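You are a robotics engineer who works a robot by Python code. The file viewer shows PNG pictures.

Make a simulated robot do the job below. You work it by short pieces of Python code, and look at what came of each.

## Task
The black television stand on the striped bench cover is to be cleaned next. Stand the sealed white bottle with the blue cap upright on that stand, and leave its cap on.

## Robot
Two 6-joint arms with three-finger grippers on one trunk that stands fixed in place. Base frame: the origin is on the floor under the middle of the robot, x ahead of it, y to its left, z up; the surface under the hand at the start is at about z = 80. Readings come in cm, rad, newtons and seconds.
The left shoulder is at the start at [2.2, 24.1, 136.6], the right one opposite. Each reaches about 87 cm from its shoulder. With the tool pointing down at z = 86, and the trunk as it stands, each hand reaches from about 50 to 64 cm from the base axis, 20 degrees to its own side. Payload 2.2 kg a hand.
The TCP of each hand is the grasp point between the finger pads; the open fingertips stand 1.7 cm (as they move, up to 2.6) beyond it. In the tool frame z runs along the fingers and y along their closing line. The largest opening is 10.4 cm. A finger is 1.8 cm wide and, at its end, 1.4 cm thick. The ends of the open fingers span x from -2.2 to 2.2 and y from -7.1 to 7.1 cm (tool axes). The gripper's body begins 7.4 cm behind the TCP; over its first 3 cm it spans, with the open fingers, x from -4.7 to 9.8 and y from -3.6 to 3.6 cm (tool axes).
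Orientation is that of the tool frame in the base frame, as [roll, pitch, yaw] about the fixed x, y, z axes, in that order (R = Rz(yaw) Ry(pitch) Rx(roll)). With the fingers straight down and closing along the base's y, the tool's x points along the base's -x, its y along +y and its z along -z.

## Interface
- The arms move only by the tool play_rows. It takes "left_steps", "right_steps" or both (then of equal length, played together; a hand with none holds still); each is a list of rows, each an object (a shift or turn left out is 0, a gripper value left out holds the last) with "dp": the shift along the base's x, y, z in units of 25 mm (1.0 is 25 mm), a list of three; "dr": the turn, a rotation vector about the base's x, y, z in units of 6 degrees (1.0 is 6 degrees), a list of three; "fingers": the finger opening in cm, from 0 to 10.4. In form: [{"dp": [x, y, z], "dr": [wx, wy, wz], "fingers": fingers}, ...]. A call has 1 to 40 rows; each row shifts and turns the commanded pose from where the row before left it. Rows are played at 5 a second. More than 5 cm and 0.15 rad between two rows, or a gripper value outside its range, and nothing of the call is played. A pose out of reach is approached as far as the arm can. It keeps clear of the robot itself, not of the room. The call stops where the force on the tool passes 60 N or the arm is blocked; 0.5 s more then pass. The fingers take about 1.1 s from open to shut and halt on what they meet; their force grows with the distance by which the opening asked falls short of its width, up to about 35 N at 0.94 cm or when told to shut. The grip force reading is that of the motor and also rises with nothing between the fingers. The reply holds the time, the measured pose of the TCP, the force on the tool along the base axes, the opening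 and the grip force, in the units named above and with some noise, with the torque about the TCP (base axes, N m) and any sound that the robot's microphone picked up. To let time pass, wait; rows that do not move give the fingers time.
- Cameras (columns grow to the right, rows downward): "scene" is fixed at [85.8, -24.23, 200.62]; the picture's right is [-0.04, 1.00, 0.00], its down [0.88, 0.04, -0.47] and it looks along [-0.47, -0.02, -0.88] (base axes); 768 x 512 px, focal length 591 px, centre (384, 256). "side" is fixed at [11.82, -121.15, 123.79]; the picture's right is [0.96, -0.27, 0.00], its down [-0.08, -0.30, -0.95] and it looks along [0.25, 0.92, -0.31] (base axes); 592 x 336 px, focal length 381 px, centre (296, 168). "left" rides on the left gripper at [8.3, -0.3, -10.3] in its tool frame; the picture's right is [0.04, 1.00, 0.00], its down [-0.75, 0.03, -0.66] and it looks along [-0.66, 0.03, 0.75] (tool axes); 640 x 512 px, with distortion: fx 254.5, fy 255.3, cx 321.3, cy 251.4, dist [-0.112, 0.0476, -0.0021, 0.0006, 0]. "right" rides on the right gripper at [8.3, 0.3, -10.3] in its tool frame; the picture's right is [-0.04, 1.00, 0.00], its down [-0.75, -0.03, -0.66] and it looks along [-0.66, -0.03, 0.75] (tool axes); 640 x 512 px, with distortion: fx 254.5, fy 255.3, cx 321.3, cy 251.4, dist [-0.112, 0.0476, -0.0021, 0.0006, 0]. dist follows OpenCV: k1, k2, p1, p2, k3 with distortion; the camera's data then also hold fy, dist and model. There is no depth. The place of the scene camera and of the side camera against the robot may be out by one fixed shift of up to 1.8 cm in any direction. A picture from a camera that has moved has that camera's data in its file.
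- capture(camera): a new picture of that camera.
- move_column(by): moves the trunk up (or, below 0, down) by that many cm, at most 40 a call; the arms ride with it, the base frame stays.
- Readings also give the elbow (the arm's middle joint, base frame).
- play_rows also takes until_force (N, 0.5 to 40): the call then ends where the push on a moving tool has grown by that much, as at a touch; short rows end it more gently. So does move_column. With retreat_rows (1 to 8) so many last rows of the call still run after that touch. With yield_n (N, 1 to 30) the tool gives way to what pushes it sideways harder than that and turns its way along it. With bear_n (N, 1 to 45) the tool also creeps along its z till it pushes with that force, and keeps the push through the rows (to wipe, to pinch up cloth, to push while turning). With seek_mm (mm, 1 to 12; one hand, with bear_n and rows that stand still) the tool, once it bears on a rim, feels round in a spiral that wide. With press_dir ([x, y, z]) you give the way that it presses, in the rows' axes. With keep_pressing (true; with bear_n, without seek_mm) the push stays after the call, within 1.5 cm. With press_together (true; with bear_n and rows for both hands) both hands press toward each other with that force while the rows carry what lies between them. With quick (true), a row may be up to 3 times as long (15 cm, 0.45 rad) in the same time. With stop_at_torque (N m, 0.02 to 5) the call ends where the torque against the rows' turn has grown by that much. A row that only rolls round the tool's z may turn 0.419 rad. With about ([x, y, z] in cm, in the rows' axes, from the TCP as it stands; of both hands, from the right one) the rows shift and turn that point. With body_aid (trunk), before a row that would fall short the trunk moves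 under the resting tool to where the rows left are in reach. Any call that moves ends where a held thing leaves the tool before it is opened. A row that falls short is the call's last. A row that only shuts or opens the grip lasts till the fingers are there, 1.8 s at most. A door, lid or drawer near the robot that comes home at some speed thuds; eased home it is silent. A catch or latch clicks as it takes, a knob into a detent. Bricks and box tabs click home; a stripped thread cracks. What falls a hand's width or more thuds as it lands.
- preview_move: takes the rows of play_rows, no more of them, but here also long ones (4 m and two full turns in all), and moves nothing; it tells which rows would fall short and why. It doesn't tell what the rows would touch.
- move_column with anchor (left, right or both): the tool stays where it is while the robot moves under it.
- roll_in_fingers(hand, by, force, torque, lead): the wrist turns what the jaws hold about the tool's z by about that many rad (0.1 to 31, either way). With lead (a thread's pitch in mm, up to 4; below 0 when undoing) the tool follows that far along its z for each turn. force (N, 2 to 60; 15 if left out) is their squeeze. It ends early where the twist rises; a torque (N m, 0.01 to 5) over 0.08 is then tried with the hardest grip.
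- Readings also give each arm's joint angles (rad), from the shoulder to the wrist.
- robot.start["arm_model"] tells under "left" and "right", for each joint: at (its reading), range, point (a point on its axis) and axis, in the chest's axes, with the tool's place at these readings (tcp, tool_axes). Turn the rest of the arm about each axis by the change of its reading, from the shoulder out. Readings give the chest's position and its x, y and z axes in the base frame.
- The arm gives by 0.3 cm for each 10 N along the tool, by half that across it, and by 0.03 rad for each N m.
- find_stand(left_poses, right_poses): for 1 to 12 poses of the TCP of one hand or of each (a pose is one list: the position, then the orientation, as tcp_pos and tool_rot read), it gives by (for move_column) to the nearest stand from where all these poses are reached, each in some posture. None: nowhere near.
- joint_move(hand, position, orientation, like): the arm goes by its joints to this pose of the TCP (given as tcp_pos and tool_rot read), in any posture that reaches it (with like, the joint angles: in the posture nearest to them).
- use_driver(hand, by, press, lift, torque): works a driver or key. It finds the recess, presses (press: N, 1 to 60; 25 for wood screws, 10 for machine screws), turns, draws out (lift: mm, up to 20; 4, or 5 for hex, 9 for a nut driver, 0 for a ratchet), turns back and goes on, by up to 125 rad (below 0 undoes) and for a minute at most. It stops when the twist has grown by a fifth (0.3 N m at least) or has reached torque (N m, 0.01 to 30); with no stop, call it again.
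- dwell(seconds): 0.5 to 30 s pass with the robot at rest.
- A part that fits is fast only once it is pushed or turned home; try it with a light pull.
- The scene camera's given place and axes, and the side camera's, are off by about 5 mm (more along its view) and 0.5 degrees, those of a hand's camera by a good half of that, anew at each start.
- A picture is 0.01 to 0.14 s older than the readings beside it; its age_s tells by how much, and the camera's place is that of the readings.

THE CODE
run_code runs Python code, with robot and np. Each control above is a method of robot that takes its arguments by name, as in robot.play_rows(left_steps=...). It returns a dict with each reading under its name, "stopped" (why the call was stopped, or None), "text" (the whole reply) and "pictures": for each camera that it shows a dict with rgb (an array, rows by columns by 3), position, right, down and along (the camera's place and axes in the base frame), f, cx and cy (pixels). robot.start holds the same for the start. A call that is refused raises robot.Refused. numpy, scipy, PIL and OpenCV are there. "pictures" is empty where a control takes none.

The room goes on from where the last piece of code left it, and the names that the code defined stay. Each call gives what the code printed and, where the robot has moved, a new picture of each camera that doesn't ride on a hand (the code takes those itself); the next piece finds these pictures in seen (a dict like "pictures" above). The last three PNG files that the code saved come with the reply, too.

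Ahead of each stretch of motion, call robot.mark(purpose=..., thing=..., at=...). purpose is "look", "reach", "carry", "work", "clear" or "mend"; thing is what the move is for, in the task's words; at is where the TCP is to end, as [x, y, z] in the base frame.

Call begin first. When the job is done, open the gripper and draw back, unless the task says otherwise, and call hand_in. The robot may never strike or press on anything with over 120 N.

Request:
begin()

```text
The code runs in /workdir/runs/start0.
t: 0.0
left_tcp_pos: [61.51, 24.0, 107.43]
left_tool_rot: [-3.141, 0.0, -3.142]
left_wrist_force: [0.7, 0.8, -0.2]
left_ft_torque: [0.04, 0.01, -0.03]
left_grip_width: 10.39
left_grip_force: 0.2
left_joint angles: [0.929, 0.0, 0.0, 1.082, 0.0, -2.0, 0.0]
left_elbow: [31.24, 24.14, 118.07]
right_tcp_pos: [43.85, -48.68, 119.62]
right_tool_rot: [3.141, 0.0, -3.142]
right_wrist_force: [0.1, 0.0, 0.0]
right_ft_torque: [-0.05, 0.0, -0.02]
right_grip_width: 10.36
right_grip_force: 0.0
right_joint angles: [-0.473, 2.325, 0.0, 1.691, 2.274, -1.009, 0.103]
right_elbow: [15.73, -48.96, 156.41]
trunk travel left (down, up): [-55.8, 18.3]
chest position: [0.25, 0.01, 136.57]
chest axes: [[1.0, 0.0002, -0.0093], [-0.0002, 1.0, 0.0001], [0.0093, -0.0001, 1.0]]
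at 0 s; pictures: scene, side
```

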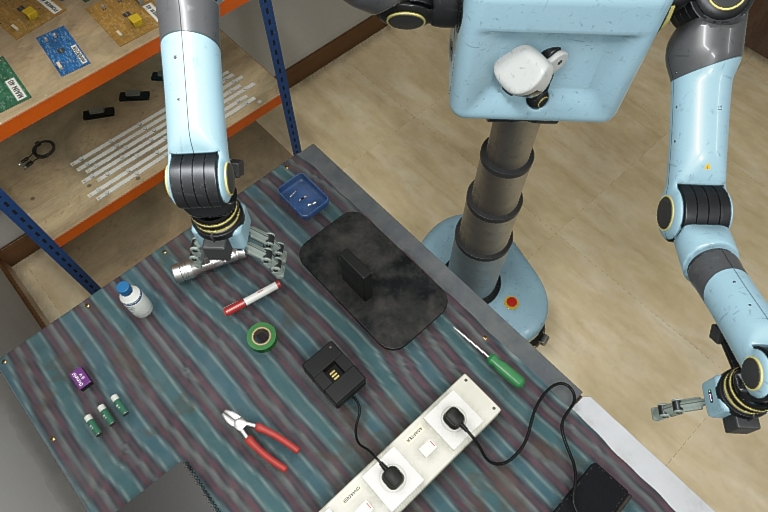

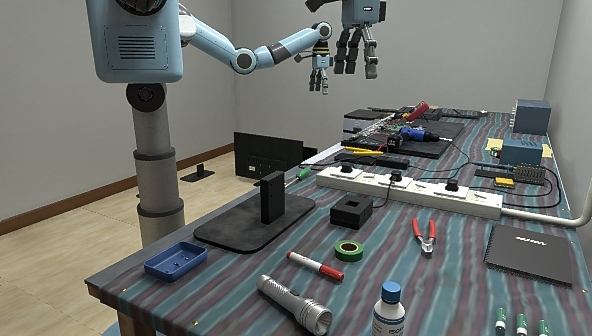

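```python
from PIL import Image
import cv2, json
print(robot.start.keys())
print(robot.start["arm_model"])
P={}
for c in ["scene","side","right","left"]:
    r=robot.capture(camera=c)
    P[c]=r["pictures"][c]
    print(c,{k:v for k,v in P[c].items() if k!="rgb"})
def crop(p,box,s,name):
    im=Image.fromarray(np.asarray(p["rgb"]).astype(np.uint8)).crop(box)
    im=im.resize((im.width*s,im.height*s),Image.BICUBIC); im.save(name)
crop(P["scene"],(90,170,470,400),4,"a.png")
crop(P["side"],(130,140,450,336),4,"b.png")
crop(P["right"],(0,0,640,512),2,"c.png")
```

```text
dict_keys(['stopped', 'text', 't', 'left_tcp_pos', 'left_tool_rot', 'left_wrist_force', 'left_ft_torque', 'left_grip_width', 'left_grip_force', 'left_joint angles', 'left_elbow', 'right_tcp_pos', 'right_tool_rot', 'right_wrist_force', 'right_ft_torque', 'right_grip_width', 'right_grip_force', 'right_joint angles', 'right_elbow', 'trunk travel left (down, up)', 'chest position', 'chest axes', 'pictures', 'arm_model'])
{'left': {'at': [0.92799, 0.0, 0.0, 1.08158, 0.0, -2.00067, 0.0], 'range': [[-1.15192, 2.96706], [-0.40143, 2.56563], [0.0, 0.0], [0.03491, 2.51327], [-2.86234, 2.86234], [-2.00713, 2.00713], [-3.00197, 3.00197]], 'point': [[1.94, 17.04, 0.02], [1.94, 24.14, 0.02], [10.18, 24.14, -6.15], [31.24, 24.14, -18.11], [41.71, 24.14, -16.55], [61.21, 24.14, -7.39], [61.26, 24.14, -12.89]], 'axis': [[0.0, -1.0, 0.0001], [0.5992, 0.0001, 0.8006], [0.0, 0.0, 0.0], [0.0, -1.0, 0.0001], [-0.9051, -0.0001, -0.4251], [0.0, -1.0, 0.0001], [-0.0093, 0.0001, 1.0]], 'slides': [False, False, False, False, False, False, False], 'tcp': [61.41, 24.14, -28.61], 'tool_axes': [[-1.0, -0.0001, -0.0093], [-0.0001, 1.0, -0.0001], [0.0093, -0.0001, -1.0]]}, 'right': {'at': [-0.47281, 2.32548, 0.0, 1.69105, 2.27329, -1.00897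, 0.10385], 'range': [[-1.15192, 2.96706], [-0.40143, 2.56563], [0.0, 0.0], [0.03491, 2.51327], [-2.86234, 2.86234], [-2.00713, 2.00713], [-3.00197, 3.00197]], 'point': [[1.94, -17.0, 0.03], [1.94, -24.1, 0.03], [5.15, -31.6, 6.31], [15.35, -49.1, 19.58], [25.2, -50.42, 15.94], [43.43, -48.53, 4.63], [43.49, -48.54, -0.87]], 'axis': [[0.0, -1.0, 0.0001], [-0.8905, 0.0001, 0.4549], [0.0, 0.0, 0.0], [0.3314, 0.6851, 0.6487], [0.8467, 0.0873, -0.5249], [0.1035, -0.9946, 0.0015], [0.0094, -0.0006, -1.0]], 'slides': [False, False, False, False, False, False, False], 'tcp': [43.63, -48.55, -16.58], 'tool_axes': [[-1.0, 0.0001, -0.0094], [0.0001, 1.0, -0.0006], [0.0094, -0.0006, -1.0]]}}
scene {'position': array([ 85.8 , -24.23, 200.62]), 'right': array([-0.0431,  0.9991,  0.    ]), 'down': array([ 0.884 ,  0.0381, -0.4658]), 'along': array([-0.4654, -0.0201, -0.8849]), 'f': 591.2, 'cx': 384.0, 'cy': 256.0, 'age_s': 0.026}
side {'position': array([  11.82, -121.15,  123.79]), 'right': array([ 0.9636, -0.2675,  0.    ]), 'down': array([-0.0824, -0.2969, -0.9513]), 'along': array([ 0.2545,  0.9167, -0.3082]), 'f': 380.9, 'cx': 296.0, 'cy': 168.0, 'age_s': 0.014}
right {'position': array([ 35.56, -48.34, 129.81]), 'right': array([3.980e-02, 9.992e-01, 1.000e-04]), 'down': array([ 0.7549, -0.0301,  0.6552]), 'along': array([ 0.6547, -0.026 , -0.7555]), 'f': 254.5, 'cx': 321.3, 'cy': 251.4, 'fy': 255.3, 'dist': array([-0.112 ,  0.0476, -0.0021,  0.0006,  0.    ]), 'model': 'radial', 'age_s': 0.027}
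left {'position': array([ 53.12,  23.84, 117.8 ]), 'right': array([-4.140e-02,  9.992e-01,  5.000e-04]), 'down': array([0.7552, 0.0309, 0.6548]), 'along': array([ 0.6543,  0.0275, -0.7558]), 'f': 254.5, 'cx': 321.3, 'cy': 251.4, 'fy': 255.3, 'dist': array([-0.112 ,  0.0476, -0.0021,  0.0006,  0.    ]), 'model': 'radial', 'age_s': 0.033}
at 0 s; pictures: a.png, b.png, c.png
```

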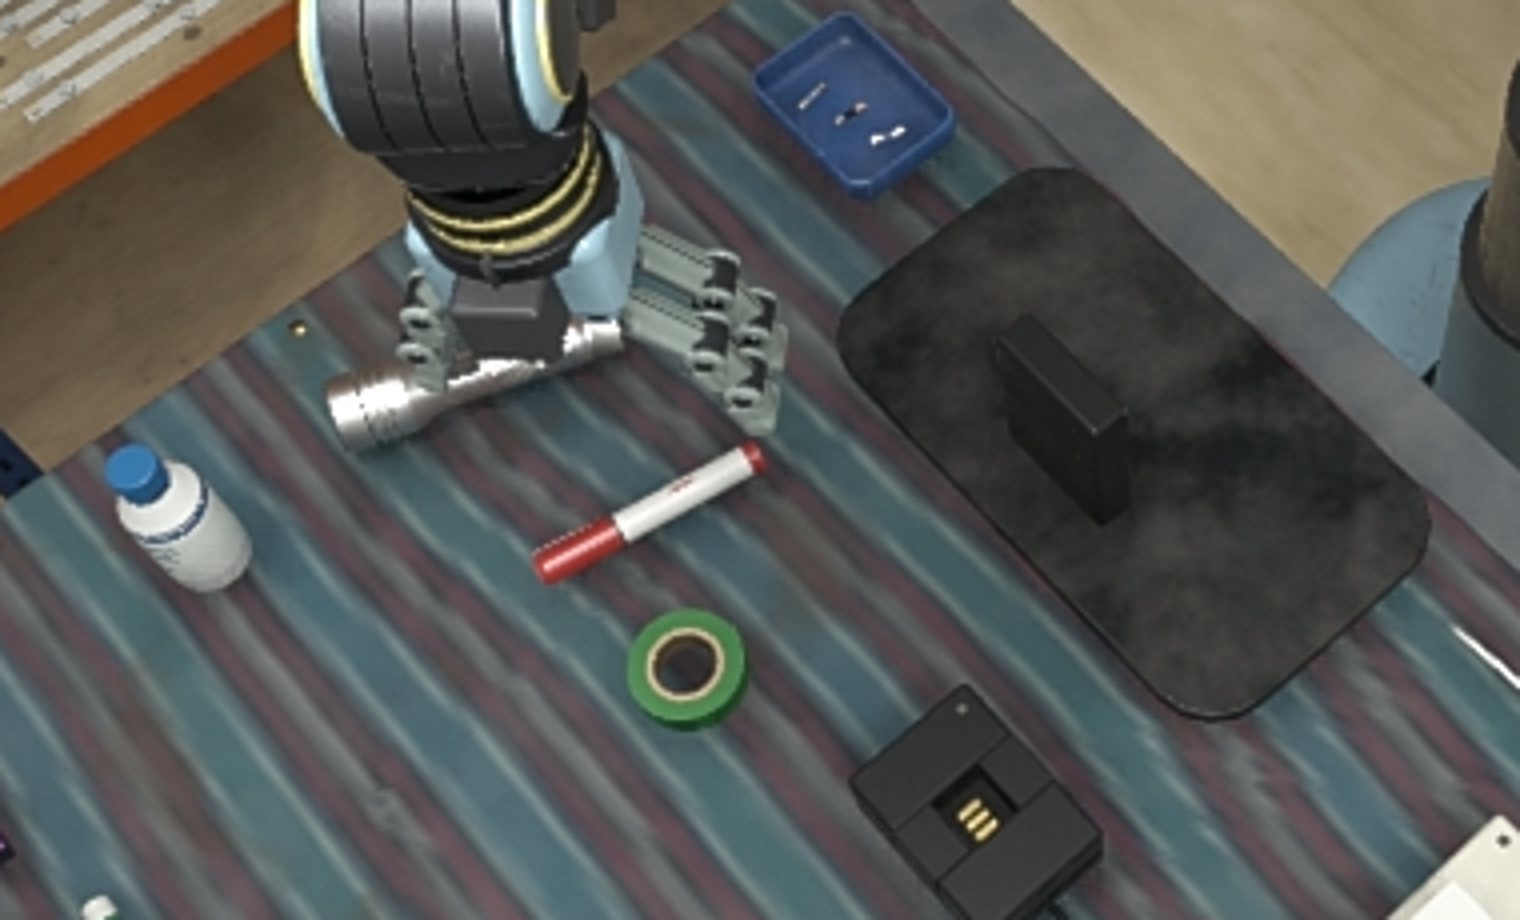

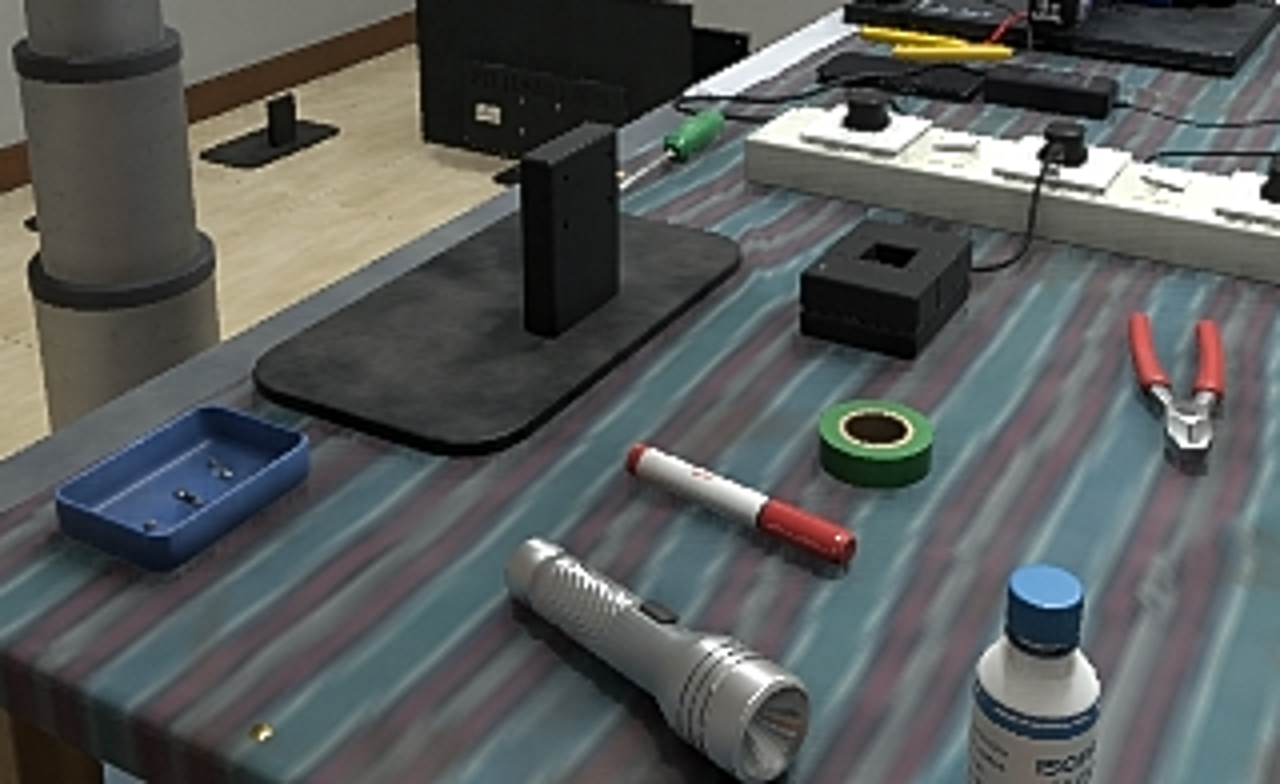

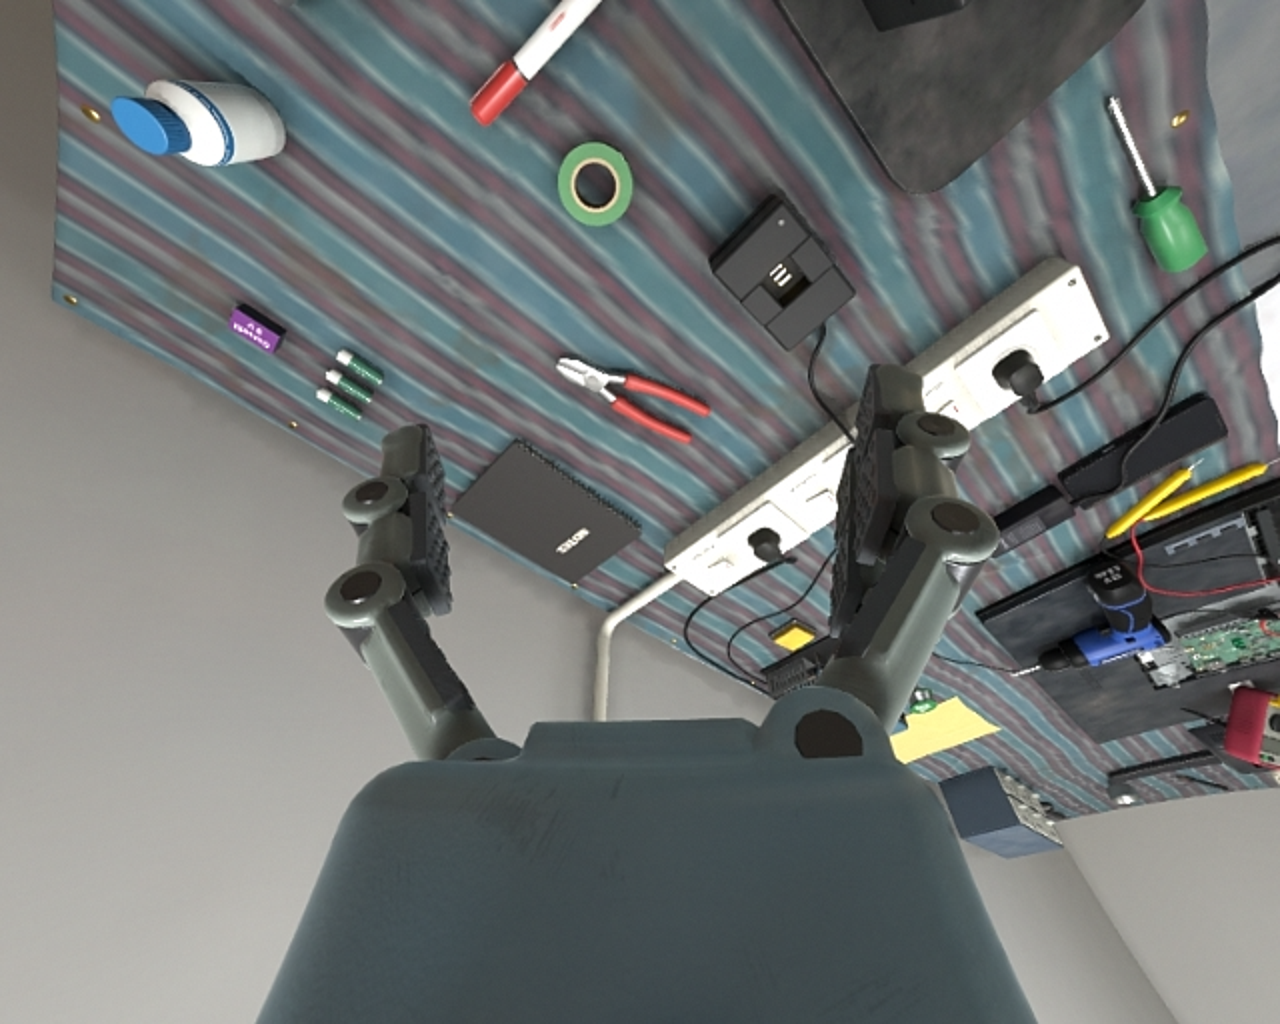

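```python
def ray(p,u,v):
    if "dist" in p:
        K=np.array([[p["f"],0,p["cx"]],[0,p["fy"],p["cy"]],[0,0,1]])
        x,y=cv2.undistortPointsIter(np.array([[[u,v]]],float),K,np.array(p["dist"]),None,None,(3,100,1e-9))[0,0]
    else:
        x,y=(u-p["cx"])/p["f"],(v-p["cy"])/p["f"]
    d=np.array(p["right"])*x+np.array(p["down"])*y+np.array(p["along"])
    return np.array(p["position"],float),d/np.linalg.norm(d)
def onz(p,u,v,z):
    o,d=ray(p,u,v); return o+d*(z-o[2])/d[2]
def tri(rs):
    A=sum(np.eye(3)-np.outer(d,d) for o,d in rs); b=sum((np.eye(3)-np.outer(d,d))@o for o,d in rs)
    x=np.linalg.solve(A,b)
    return x.round(2),[round(float(np.linalg.norm(np.cross(x-o,d))),2) for o,d in rs]
def proj(p,X):
    X=np.atleast_2d(np.array(X,float))-np.array(p["position"])
    c=np.stack([X@p["right"],X@p["down"],X@p["along"]],1)
    if "dist" in p:
        K=np.array([[p["f"],0,p["cx"]],[0,p["fy"],p["cy"]],[0,0,1]])
        return cv2.projectPoints(c,np.zeros(3),np.zeros(3),K,np.array(p["dist"]))[0][:,0]
    return np.stack([p["cx"]+p["f"]*c[:,0]/c[:,2],p["cy"]+p["f"]*c[:,1]/c[:,2]],1)
A=lambda u,v:ray(P["scene"],90+u/4,170+v/4)
B=lambda u,v:ray(P["side"],130+u/4,140+v/4)
C=lambda u,v:ray(P["right"],u/2,v/2)
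pts={"cap":[A(132,467),B(1045,585),C(140,125)],
"tape":[A(686,663),B(876,427),C(595,184)],
"led":[A(962,709),B(821,267),C(780,222)],
"markerend":[A(542,568),B(848,547),C(481,113)],
}
for k,v in pts.items():
    print(k,tri(v),"AB",tri(v[:2]),"AC",tri([v[0],v[2]]),"BC",tri(v[1:]))
print("tack",tri([A(298,328),B(260,733)]))
print("post top",tri([A(996,333),B(522,158)]),tri([A(1028,314),B(522,158)]),tri([A(996,333),B(549,163)]),tri([A(1097,435),B(615,127)]),tri([A(1128,410),B(590,123)]))
for u,v in [(838,330),(1040,168),(1430,520),(1210,718),(1105,522),(1010,435),(1130,505),(900,255),(1000,185),(1250,325),(1330,640),(1000,535)]:
    o,d=A(u,v); print((u,v),(o+d*(81-o[2])/d[2]).round(1))
crop(P["side"],(350,270,430,336),12,"a.png")
crop(P["right"],(40,20,160,100),10,"b.png")
crop(P["scene"],(105,270,170,330),14,"c.png")
```

```text
cap (array([ 37.01, -80.05,  90.97]), [0.55, 0.3, 0.68]) AB (array([ 37.47, -79.72,  90.81]), [0.04, 0.04]) AC (array([ 36.67, -80.65,  89.93]), [0.54, 0.54]) BC (array([ 36.72, -80.36,  91.28]), [0.36, 0.36])
tape (array([ 42.85, -52.42,  81.11]), [0.44, 0.31, 0.62]) AB (array([ 43.23, -52.17,  81.18]), [0.08, 0.08]) AC (array([ 42.54, -52.76,  79.  ]), [0.05, 0.05]) BC (array([ 42.53, -52.7 ,  81.56]), [0.35, 0.35])
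led (array([ 45.66, -37.09,  83.81]), [0.44, 0.31, 0.49]) AB (array([ 45.95, -36.89,  83.96]), [0.23, 0.23]) AC (array([ 45.56, -37.07,  82.36]), [0.11, 0.11]) BC (array([ 45.26, -37.5 ,  84.36]), [0.18, 0.18])
markerend (array([ 37.47, -61.27,  80.25]), [0.38, 0.37, 0.65]) AB (array([ 37.88, -61.08,  80.25]), [0.03, 0.03]) AC (array([ 36.88, -61.92,  77.83]), [0.1, 0.1]) BC (array([ 37.25, -61.46,  80.57]), [0.46, 0.46])
tack (array([ 16.81, -75.7 ,  83.06]), [7.63, 7.63])
post top (array([ 27.58, -35.78,  92.42]), [1.0, 1.0]) (array([ 27.13, -34.4 ,  92.32]), [0.25, 0.25]) (array([ 28.45, -35.98,  92.44]), [0.2, 0.2]) (array([ 33.99, -30.38,  92.4 ]), [0.27, 0.27]) (array([ 32.58, -28.91,  92.37]), [0.18, 0.18])
(838, 330) [ 22.8 -46.4  81. ]
(1040, 168) [ 11.4 -35.5  81. ]
(1430, 520) [ 33.2 -12.5  81. ]
(1210, 718) [ 45.1 -24.2  81. ]
(1105, 522) [ 34.1 -30.4  81. ]
(1010, 435) [ 29. -36.  81.]
(1130, 505) [ 33.  -29.1  81. ]
(900, 255) [ 17.7 -43.3  81. ]
(1000, 185) [ 12.7 -37.8  81. ]
(1250, 325) [ 21.5 -22.8  81. ]
(1330, 640) [ 40.5 -17.9  81. ]
(1000, 535) [ 35.1 -36.1  81. ]
at 0 s; pictures: a.png, b.png, c.png
```

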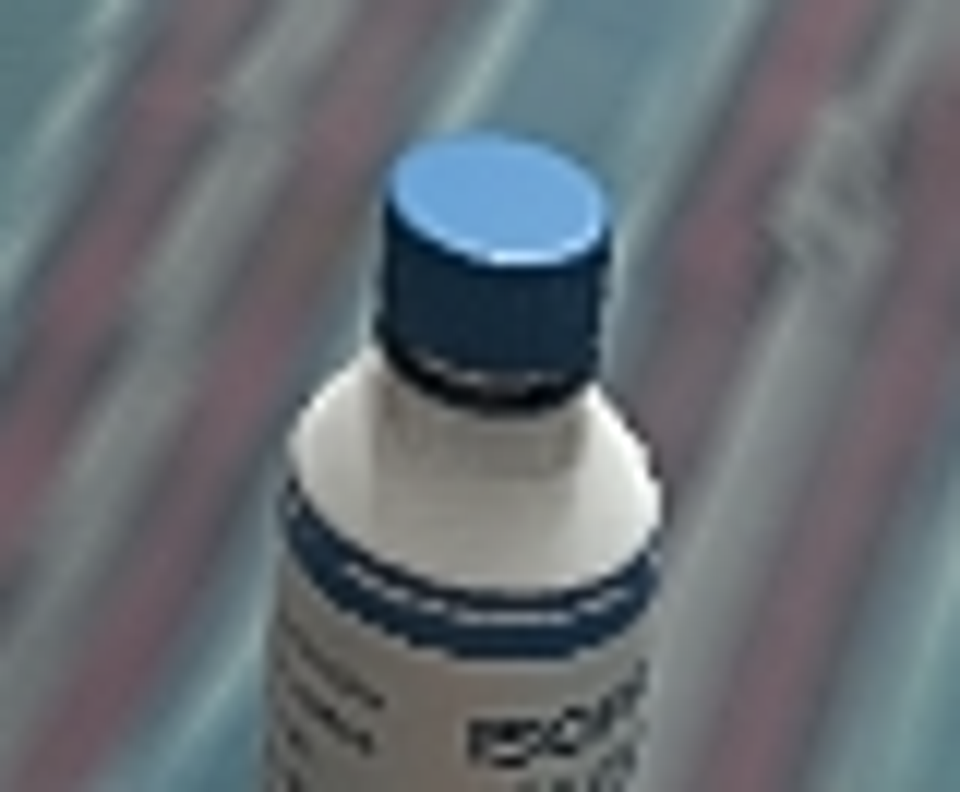

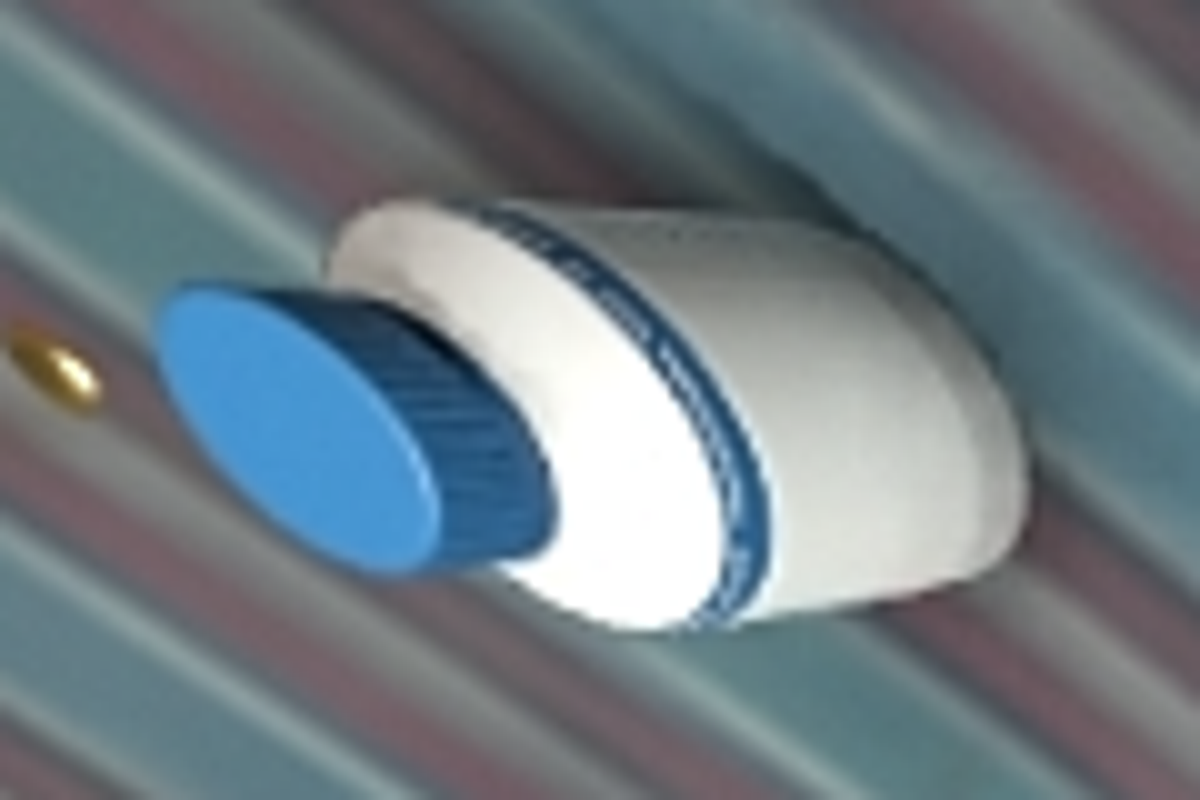

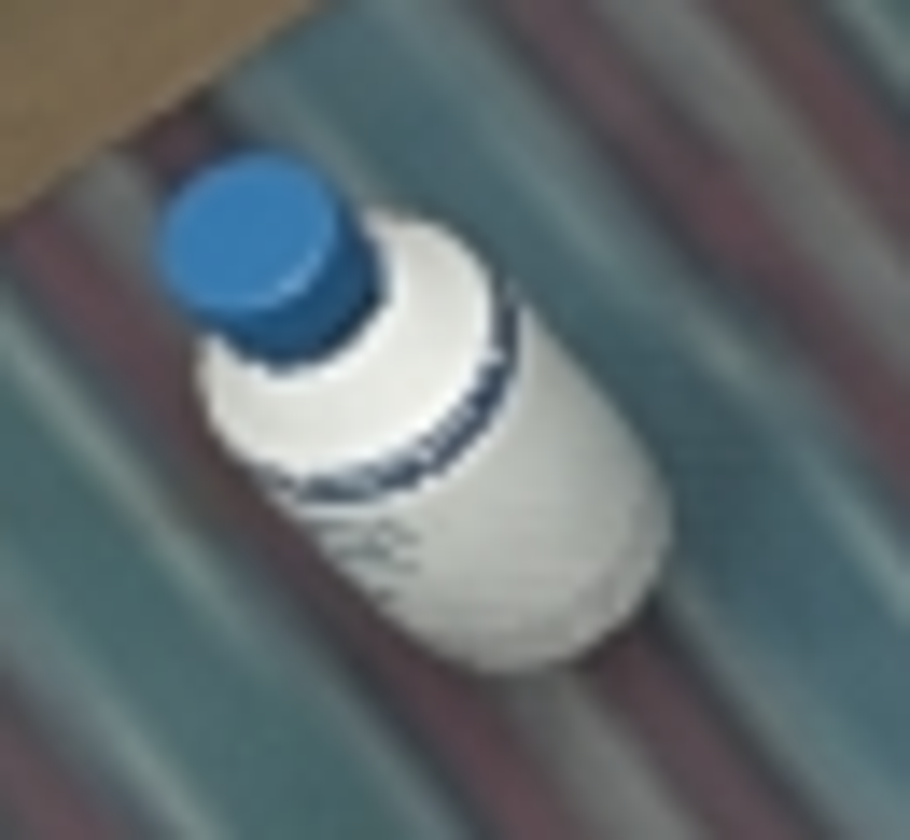

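```python
from scipy.spatial.transform import Rotation as Rot
# rectified top view of the scene picture at plate height
def topview(p,z,x0,x1,y0,y1,s=14,name="a.png",marks=[]):
    xs=np.arange(x0,x1,1/s); ys=np.arange(y0,y1,1/s)
    G=np.stack(np.meshgrid(xs,ys,indexing="ij"),-1).reshape(-1,2)
    uv=proj(p,np.c_[G,np.full(len(G),z)]).reshape(len(xs),len(ys),2).astype(np.float32)-0.5
    im=cv2.remap(np.asarray(p["rgb"]).astype(np.uint8),uv[...,0],uv[...,1],cv2.INTER_CUBIC)
    im=(255*(im/255.)**0.7).astype(np.uint8).copy()
    for x in range(int(np.ceil(x0/5)*5),int(x1),5):
        for y in range(int(np.ceil(y0/5)*5),int(y1),5):
            c=(int((y-y0)*s),int((x-x0)*s)); cv2.circle(im,c,2,(255,255,0),-1)
            if x%10==0 and y%10==0: cv2.putText(im,f"{x},{y}",(c[0]+3,c[1]-3),0,0.45,(255,255,0),1)
    for (x,y,r) in marks: cv2.circle(im,(int((y-y0)*s),int((x-x0)*s)),int(r*s),(255,0,0),1)
    Image.fromarray(im).save(name)
topview(P["scene"],80.3,0,60,-95,-5)
crop(P["left"],(0,0,640,512),2,"b.png")
crop(P["side"],(290,90,592,240),5,"c.png")
print("rack foot",onz(P["scene"],297,152,0))
def Rtool(head,tilt):
    h,t=np.radians(head),np.radians(tilt)
    z=np.array([np.cos(h)*np.sin(t),np.sin(h)*np.sin(t),-np.cos(t)])
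    y=np.array([-np.sin(h),np.cos(h),0]); x=np.cross(y,z)
    return Rot.from_matrix(np.c_[x,y,z])
def row(p0,R0,p1,R1,f=None):
    d={"dp":((np.array(p1)-np.array(p0))/2.5).tolist(),"dr":(np.degrees((R1*R0.inv()).as_rotvec())/6).tolist()}
    if f is not None:d["fingers"]=f
    return d
p0=np.array(robot.start["right_tcp_pos"]);R0=Rot.from_euler("xyz",robot.start["right_tool_rot"])
for tilt in (20,25,30,35,40):
    R1=Rtool(-58,tilt)
    print(tilt,robot.preview_move(right_steps=[row(p0,R0,[36.7,-80.3,85],R1)])["text"])
```

```text
rack foot [-67.74947277 -67.66109177   0.        ]
20 right hand would fall short: row 1 (row 1: joint 1 at its end (1 is at the shoulder); short by 14.6 cm and 0.314 rad; the last pose is in reach with the trunk moved by -15.0 cm; with body_aid the robot looks for a place from which the rows are in reach)
25 right hand would fall short: row 1 (row 1: joint 1 at its end (1 is at the shoulder); short by 13.8 cm and 0.332 rad; another posture of the arm reaches the last pose; with body_aid the robot looks for a place from which the rows are in reach)
30 right hand would fall short: row 1 (row 1: joint 1 at its end (1 is at the shoulder); short by 13.2 cm and 0.314 rad; another posture of the arm reaches the last pose; with body_aid the robot looks for a place from which the rows are in reach)
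35 right hand would fall short: row 1 (row 1: joint 1 at its end (1 is at the shoulder); short by 12.8 cm and 0.314 rad; another posture of the arm reaches the last pose; with body_aid the robot looks for a place from which the rows are in reach)
40 right hand would fall short: row 1 (row 1: joint 1 at its end (1 is at the shoulder); short by 12.7 cm and 0.332 rad; another posture of the arm reaches the last pose; with body_aid the robot looks for a place from which the rows are in reach)
at 0 s; pictures: scene, side, a.png, b.png, c.png
```

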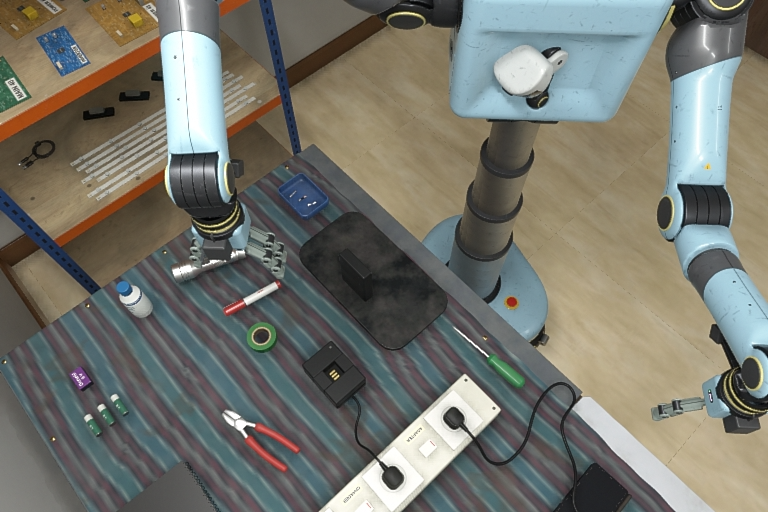

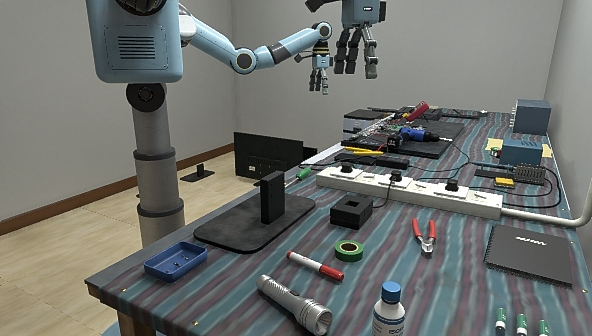

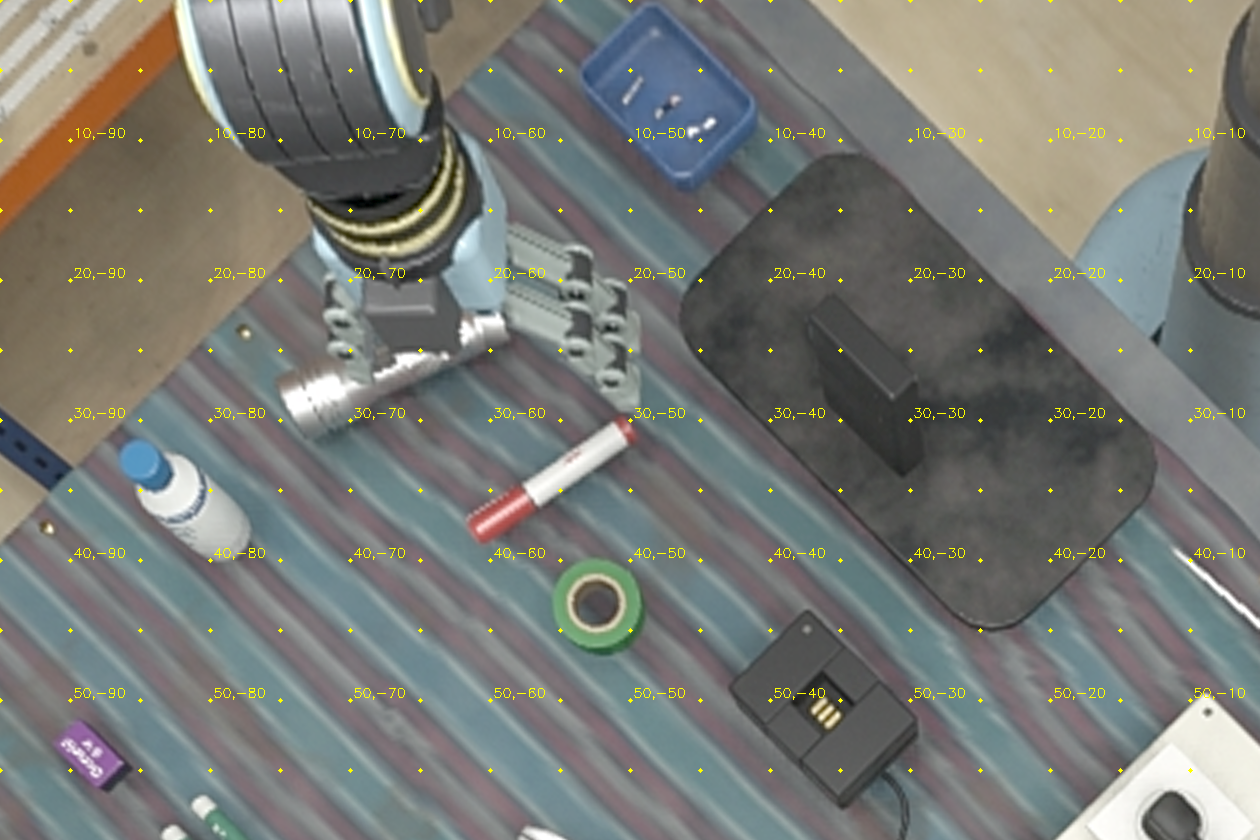

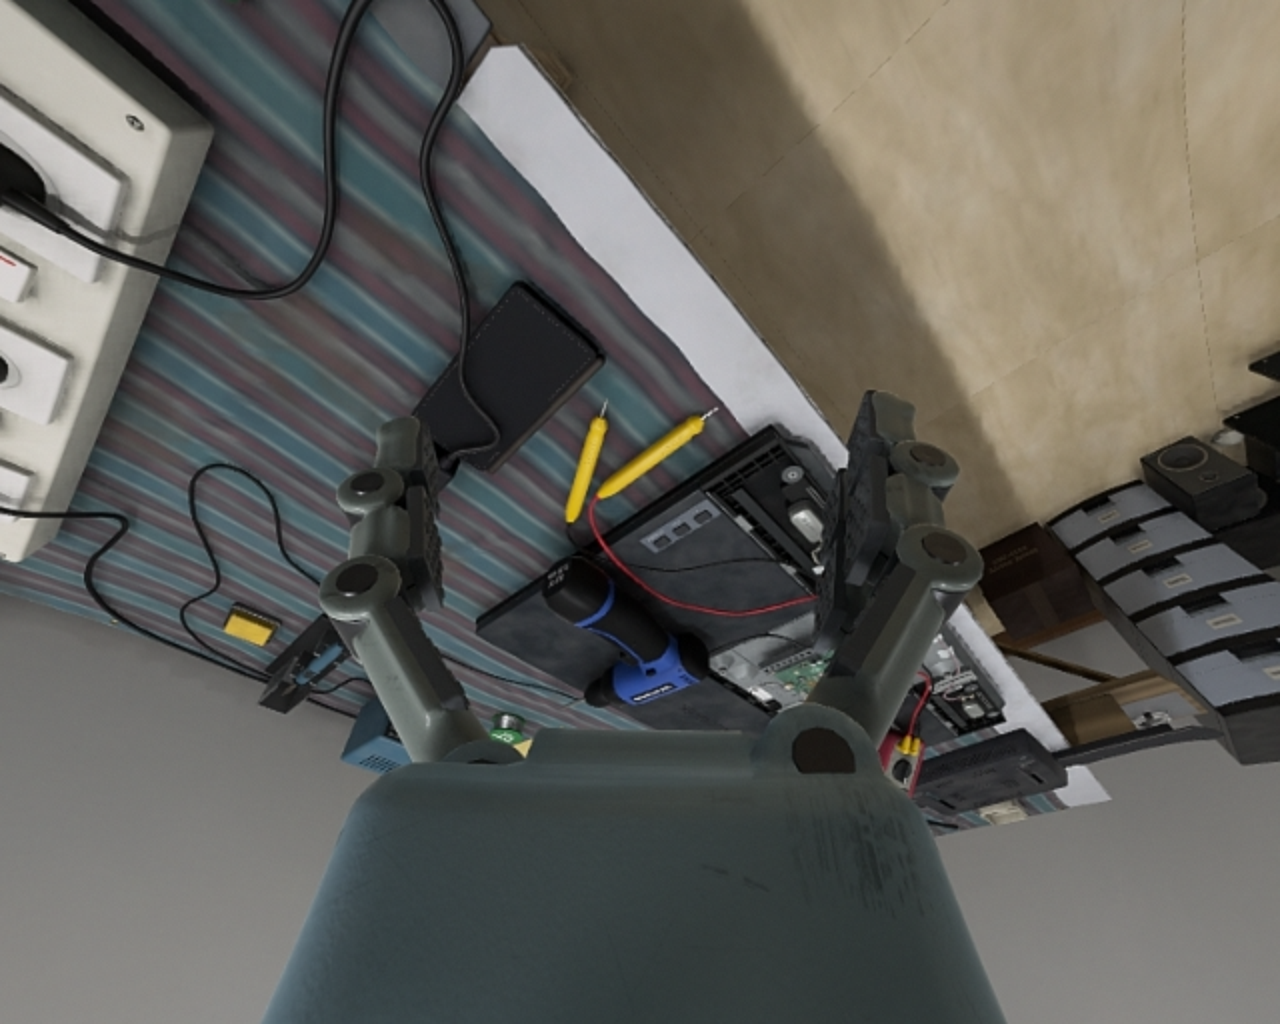

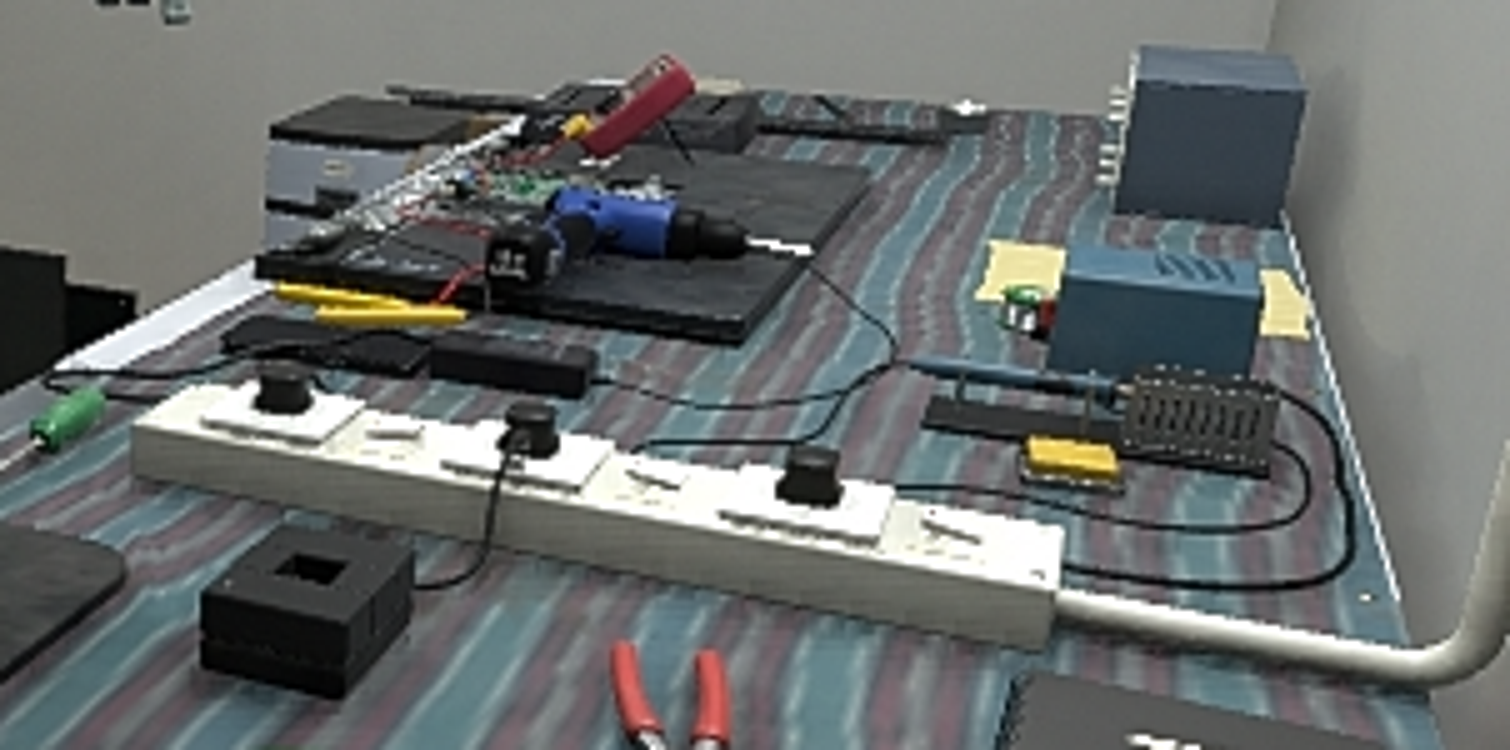

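```python
from scipy.optimize import least_squares
M=robot.start["arm_model"]["right"]
CP=np.array(robot.start["chest position"]);CA=np.array(robot.start["chest axes"]).T
def fk(q,dz=0,full=False):
    R=np.eye(3);t=np.zeros(3);pts=[]
    for i in range(7):
        a=np.array(M["axis"][i]);p=np.array(M["point"][i])
        pts.append(R@p+t)
        if i==2: continue
        Ri=Rot.from_rotvec(a/np.linalg.norm(a)*(q[i]-M["at"][i])).as_matrix()
        t=R@(p-Ri@p)+t;R=R@Ri
    tcp=CA@(R@np.array(M["tcp"])+t)+CP+[0,0,dz]; Rt=CA@R@np.array(M["tool_axes"]).T
    if full: return tcp,Rt,[CA@p+CP+[0,0,dz] for p in pts]
    return tcp,Rt
idx=[0,1,3,4,5,6];lo=np.array(M["range"])[idx,0];hi=np.array(M["range"])[idx,1]
def full(x):
    q=np.zeros(7);q[idx]=x;return q
def ik(p,R,dz,q0):
    def f(x):
        t,Rt=fk(full(x),dz);return np.r_[t-p,20*(Rot.from_matrix(Rt)*R.inv()).as_rotvec()]
    s=least_squares(f,np.clip(np.array(q0)[idx],lo+1e-4,hi-1e-4),bounds=(lo,hi),max_nfev=40)
    return full(s.x),np.linalg.norm(s.fun)
def allik(p,R,dz,n=14):
    rng=np.random.default_rng(0);out=[]
    for k in range(n):
        q,e=ik(np.array(p),R,dz,full(rng.uniform(lo,hi)) if k else M["at"])
        if e<0.05 and not any(np.abs(q-o).max()<0.05 for o in out): out.append(q)
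    return out
print(fk(M["at"]))
np.set_printoptions(suppress=True,precision=2,linewidth=160)
for dz in (0,-15):
  for name,p,h,t in [("pick",[36.7,-80.3,85],-58,30),("plR",[20,-37,86],-45,30),("plL",[34,-22,86],-20,30)]:
    for q in allik(p,Rtool(h,t),dz): print(dz,name,q,"elbow",fk(q,dz,True)[2][3])
```

```text
(array([ 43.735516, -48.529616, 119.579386]), array([[-1.00008744e+00, -1.05580000e-04,  1.00120000e-04],
       [-9.90600000e-05,  1.00000008e+00, -4.98120000e-04],
       [-9.99900000e-05, -5.00930000e-04, -1.00008748e+00]]))
0 pick [ 0.26  0.88  0.    0.64  0.69 -0.73  0.43] elbow [ 10.69 -50.44 116.07]
0 pick [ 0.26  0.88  0.    0.64 -2.45  0.73 -2.71] elbow [ 10.71 -50.43 116.07]
0 plR [-0.76  0.32  0.    2.24 -0.23 -1.19  1.11] elbow [-18.13 -35.05 111.  ]
0 plL [-0.38 -0.26  0.    2.06  2.78  1.14 -2.89] elbow [ -7.62 -15.26 104.75]
0 plL [-0.38 -0.26  0.    2.06 -0.37 -1.14  0.25] elbow [ -7.63 -15.26 104.76]
-15 pick [-0.13  1.28  0.    1.18  0.98 -0.93  0.79] elbow [  3.85 -57.   111.53]
-15 pick [-0.13  1.28  0.    1.18 -2.16  0.93 -2.35] elbow [  3.86 -56.99 111.49]
-15 pick [-0.98  1.86  0.    1.18 -1.51  0.38 -2.11] elbow [ 12.01 -56.99 124.43]
-15 pick [-0.98  1.86  0.    1.18  1.64 -0.38  1.03] elbow [ 12.   -57.   124.43]
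at 0 s; pictures: none, as the robot has not moved
```

```python
bx=np.array([36.7,-80.3,85.0]); Rg=Rtool(-58,30); zg=Rg.as_matrix()[:,2]
pre=bx-11*zg
qpre,e=ik(pre,Rg,0,[0.26,0.88,0,0.64,0.69,-0.73,0.43]);print(pre,qpre,e)
q0=np.array(M["at"])
for s in np.linspace(0,1,11):
    t,R,p=fk(q0+(qpre-q0)*s,0,True);print(round(s,1),t,"z",R[:,2],"elbow",p[3],"wrist",p[5])
for name,p,h in [("plR",[19.5,-37,86],-45),("plR",[19.5,-37,86],-58),("plL",[34,-22,86],-30),("mid",[25.5,-27,86],-45)]:
    q,e=ik(np.array(p),Rtool(h,30),0,qpre);print(name,q,e,fk(q,0,True)[2][3])
print(robot.find_stand(right_poses=[list(bx)+list(Rg.as_euler("xyz")),[19.5,-37,86]+list(Rtool(-45,30).as_euler("xyz")),[19.5,-37,93]+list(Rtool(-45,30).as_euler("xyz"))])["text"])
print(robot.find_stand(right_poses=[list(bx)+list(Rg.as_euler("xyz")),[34,-22,86]+list(Rtool(-30,30).as_euler("xyz")),[34,-22,101]+list(Rtool(-30,30).as_euler("xyz"))])["text"])
```

```text
[ 33.79 -75.64  94.53] [-0.41  1.32  0.    1.36  0.9  -0.79  1.09] 1.4293733924835286e-10
0.0 [ 43.74 -48.53 119.58] z [ 0. -0. -1.] elbow [ 15.79 -49.09 156.  ] wrist [ 43.73 -48.51 140.79]
0.1 [ 44.11 -52.34 118.16] z [ 0.06 -0.04 -1.  ] elbow [ 14.47 -51.33 153.74] wrist [ 42.83 -51.54 139.32]
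0.2 [ 44.18 -56.07 116.51] z [ 0.11 -0.08 -0.99] elbow [ 13.08 -53.29 151.28] wrist [ 41.74 -54.41 137.51]
0.3 [ 43.91 -59.65 114.6 ] z [ 0.16 -0.12 -0.98] elbow [ 11.64 -54.95 148.64] wrist [ 40.48 -57.09 135.38]
0.4 [ 43.32 -63.04 112.44] z [ 0.2  -0.17 -0.97] elbow [ 10.16 -56.31 145.84] wrist [ 39.06 -59.53 132.93]
0.5 [ 42.4  -66.15 110.03] z [ 0.23 -0.21 -0.95] elbow [  8.66 -57.33 142.92] wrist [ 37.49 -61.67 130.17]
0.6 [ 41.17 -68.94 107.36] z [ 0.25 -0.26 -0.93] elbow [  7.17 -58.02 139.9 ] wrist [ 35.8  -63.48 127.14]
0.7 [ 39.65 -71.34 104.45] z [ 0.27 -0.3  -0.92] elbow [  5.68 -58.36 136.82] wrist [ 34.   -64.92 123.86]
0.8 [ 37.89 -73.29 101.33] z [ 0.27 -0.35 -0.9 ] elbow [  4.23 -58.36 133.71] wrist [ 32.11 -65.95 120.37]
0.9 [ 35.92 -74.74  98.01] z [ 0.27 -0.39 -0.88] elbow [  2.83 -58.01 130.59] wrist [ 30.15 -66.53 116.7 ]
1.0 [ 33.79 -75.64  94.53] z [ 0.26 -0.42 -0.87] elbow [  1.48 -57.32 127.5 ] wrist [ 28.16 -66.64 112.9 ]
plR [-0.77  0.33  0.    2.25 -0.24 -1.18  1.11] 1.5769746005959848e-12 [-18.53 -35.14 111.37]
plR [-0.7   0.23  0.    2.23 -0.32 -1.31  1.23] 5.102629554611463e-11 [-17.32 -31.92 109.29]
plL [-0.36 -0.33  0.    2.03 -0.51 -1.15  0.42] 1.4831248765132207e-11 [ -6.79 -13.07 105.2 ]
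mid [-0.57 -0.25  0.    2.17 -0.54 -1.17  0.71] 6.717659236984072e-13 [-13.49 -15.76 107.05]
by: None
by: None
at 0 s; pictures: scene, side
```

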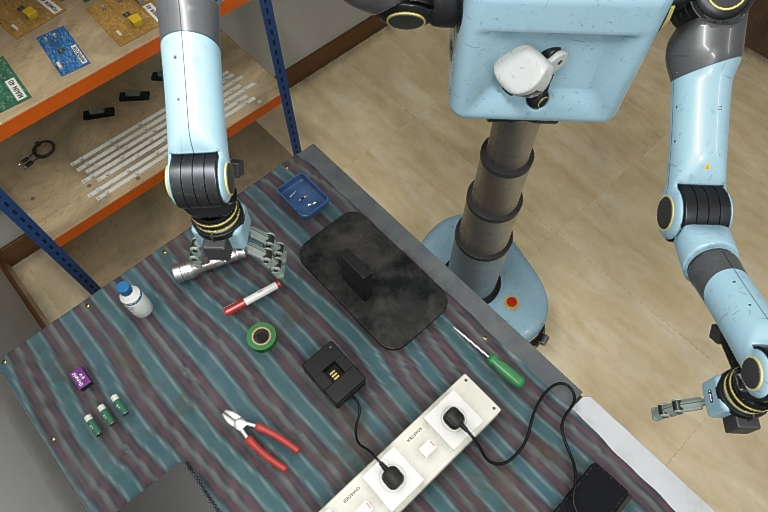

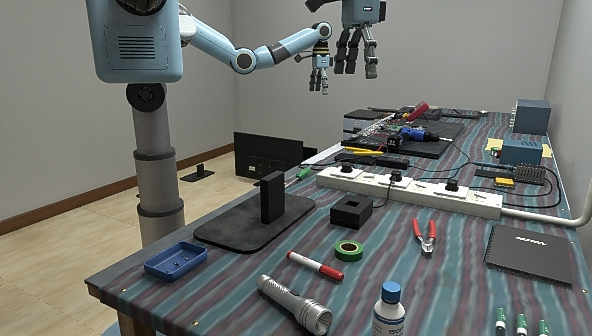

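```python
def pose(p,h,t): return [float(v) for v in p]+[float(v) for v in Rtool(h,t).as_euler("xyz")]
def fs(*ps): return robot.find_stand(right_poses=list(ps))["text"]
for t in (25,30,35,40,45): print("pick",t,fs(pose(bx,-58,t)))
for p in ([19.5,-37,86],[19.5,-37,92],[22,-40,86],[34,-22,86],[37,-23,86],[34,-22,101]):
    for h in (-60,-30,0,30):
        print(p,h,[fs(pose(p,h,t)) for t in (15,30)])
```

```text
pick 25 by: -10.0
pick 30 by: -10.0
pick 35 by: -10.0
pick 40 by: -10.0
pick 45 by: -10.0
[19.5, -37, 86] -60 ['by: 0.0', 'by: 0.0']
[19.5, -37, 86] -30 ['by: 0.0', 'by: 0.0']
[19.5, -37, 86] 0 ['by: 0.0', 'by: 0.0']
[19.5, -37, 86] 30 ['by: 0.0', 'by: 0.0']
[19.5, -37, 92] -60 ['by: 0.0', 'by: 0.0']
[19.5, -37, 92] -30 ['by: 0.0', 'by: 0.0']
[19.5, -37, 92] 0 ['by: 0.0', 'by: 10.0']
[19.5, -37, 92] 30 ['by: 10.0', 'by: 10.0']
[22, -40, 86] -60 ['by: 0.0', 'by: 0.0']
[22, -40, 86] -30 ['by: 0.0', 'by: 0.0']
[22, -40, 86] 0 ['by: 0.0', 'by: 0.0']
[22, -40, 86] 30 ['by: 0.0', 'by: 0.0']
[34, -22, 86] -60 ['by: None', 'by: None']
[34, -22, 86] -30 ['by: 10.0', 'by: None']
[34, -22, 86] 0 ['by: 0.0', 'by: 0.0']
[34, -22, 86] 30 ['by: 0.0', 'by: 0.0']
[37, -23, 86] -60 ['by: 10.0', 'by: None']
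[37, -23, 86] -30 ['by: 0.0', 'by: None']
[37, -23, 86] 0 ['by: 0.0', 'by: 0.0']
[37, -23, 86] 30 ['by: 0.0', 'by: 0.0']
[34, -22, 101] -60 ['by: None', 'by: None']
[34, -22, 101] -30 ['by: None', 'by: None']
[34, -22, 101] 0 ['by: 10.0', 'by: 10.0']
[34, -22, 101] 30 ['by: 10.0', 'by: 0.0']
at 0 s; pictures: scene, side
```

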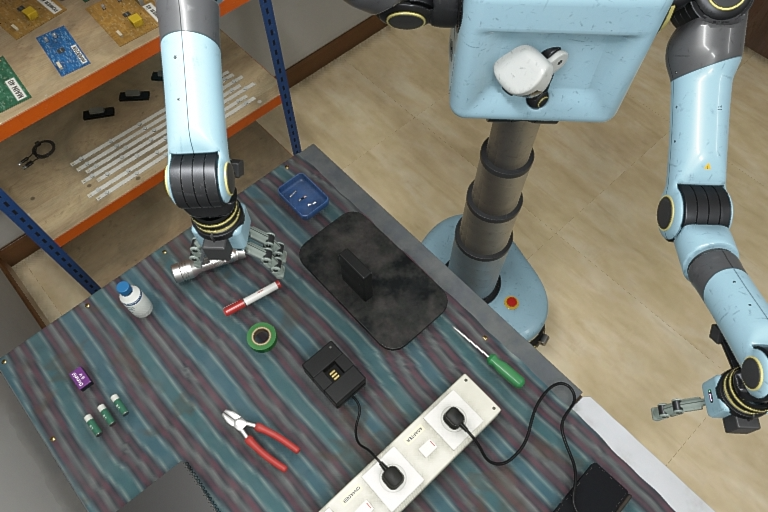

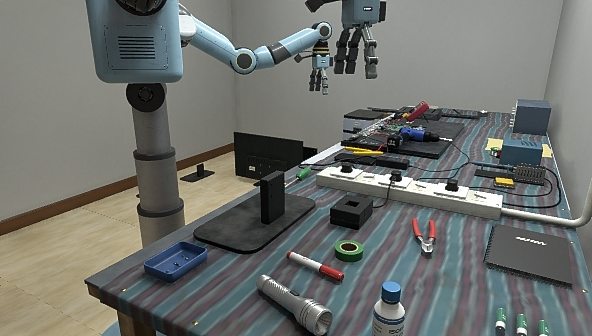

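```python
Rg=Rtool(-62,30); zg=Rg.as_matrix()[:,2]
pre=bx-10*zg
qpre,e=ik(pre,Rg,0,[0.26,0.88,0,0.64,0.69,-0.73,0.43]);print(pre,qpre,e)
robot.mark(purpose="reach",thing="sealed white bottle with the blue cap",at=bx.tolist())
r=robot.joint_move(hand="right",position=pre.tolist(),orientation=Rg.as_euler("xyz").tolist(),like=qpre.tolist())
print(r["text"])
r=robot.capture(camera="right");H1=r["pictures"]["right"]
crop(H1,(0,0,640,512),2,"a.png")
```

```text
[ 34.35 -75.89  93.66] [-0.27  1.21  0.    1.31  0.8  -0.9   1.07] 4.4340311714514985e-14
t: 3.2
left_tcp_pos: [61.5, 23.98, 107.42]
left_tool_rot: [-3.141, 0.0, -3.142]
left_wrist_force: [0.0, 1.5, -0.2]
left_ft_torque: [-0.02, 0.02, 0.02]
left_grip_width: 10.39
left_grip_force: 0.1
left_joint angles: [0.929, 0.0, 0.0, 1.08, 0.0, -2.002, 0.0]
left_elbow: [31.24, 24.14, 118.07]
right_tcp_pos: [34.35, -75.87, 93.65]
right_tool_rot: [3.137, 0.522, 2.059]
right_wrist_force: [0.7, 1.4, 0.2]
right_ft_torque: [0.0, -0.01, -0.04]
right_grip_width: 10.36
right_grip_force: 0.0
right_joint angles: [-0.279, 1.215, 0.0, 1.316, 0.81, -0.888, 1.077]
right_elbow: [1.66, -56.1, 124.2]
trunk travel left (down, up): [-55.8, 18.3]
chest position: [0.24, 0.0, 136.53]
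chest axes: [[1.0, 0.0, -0.0092], [0.0, 1.0, 0.0002], [0.0092, -0.0002, 1.0]]
at 3 s; pictures: scene, side, a.png
```

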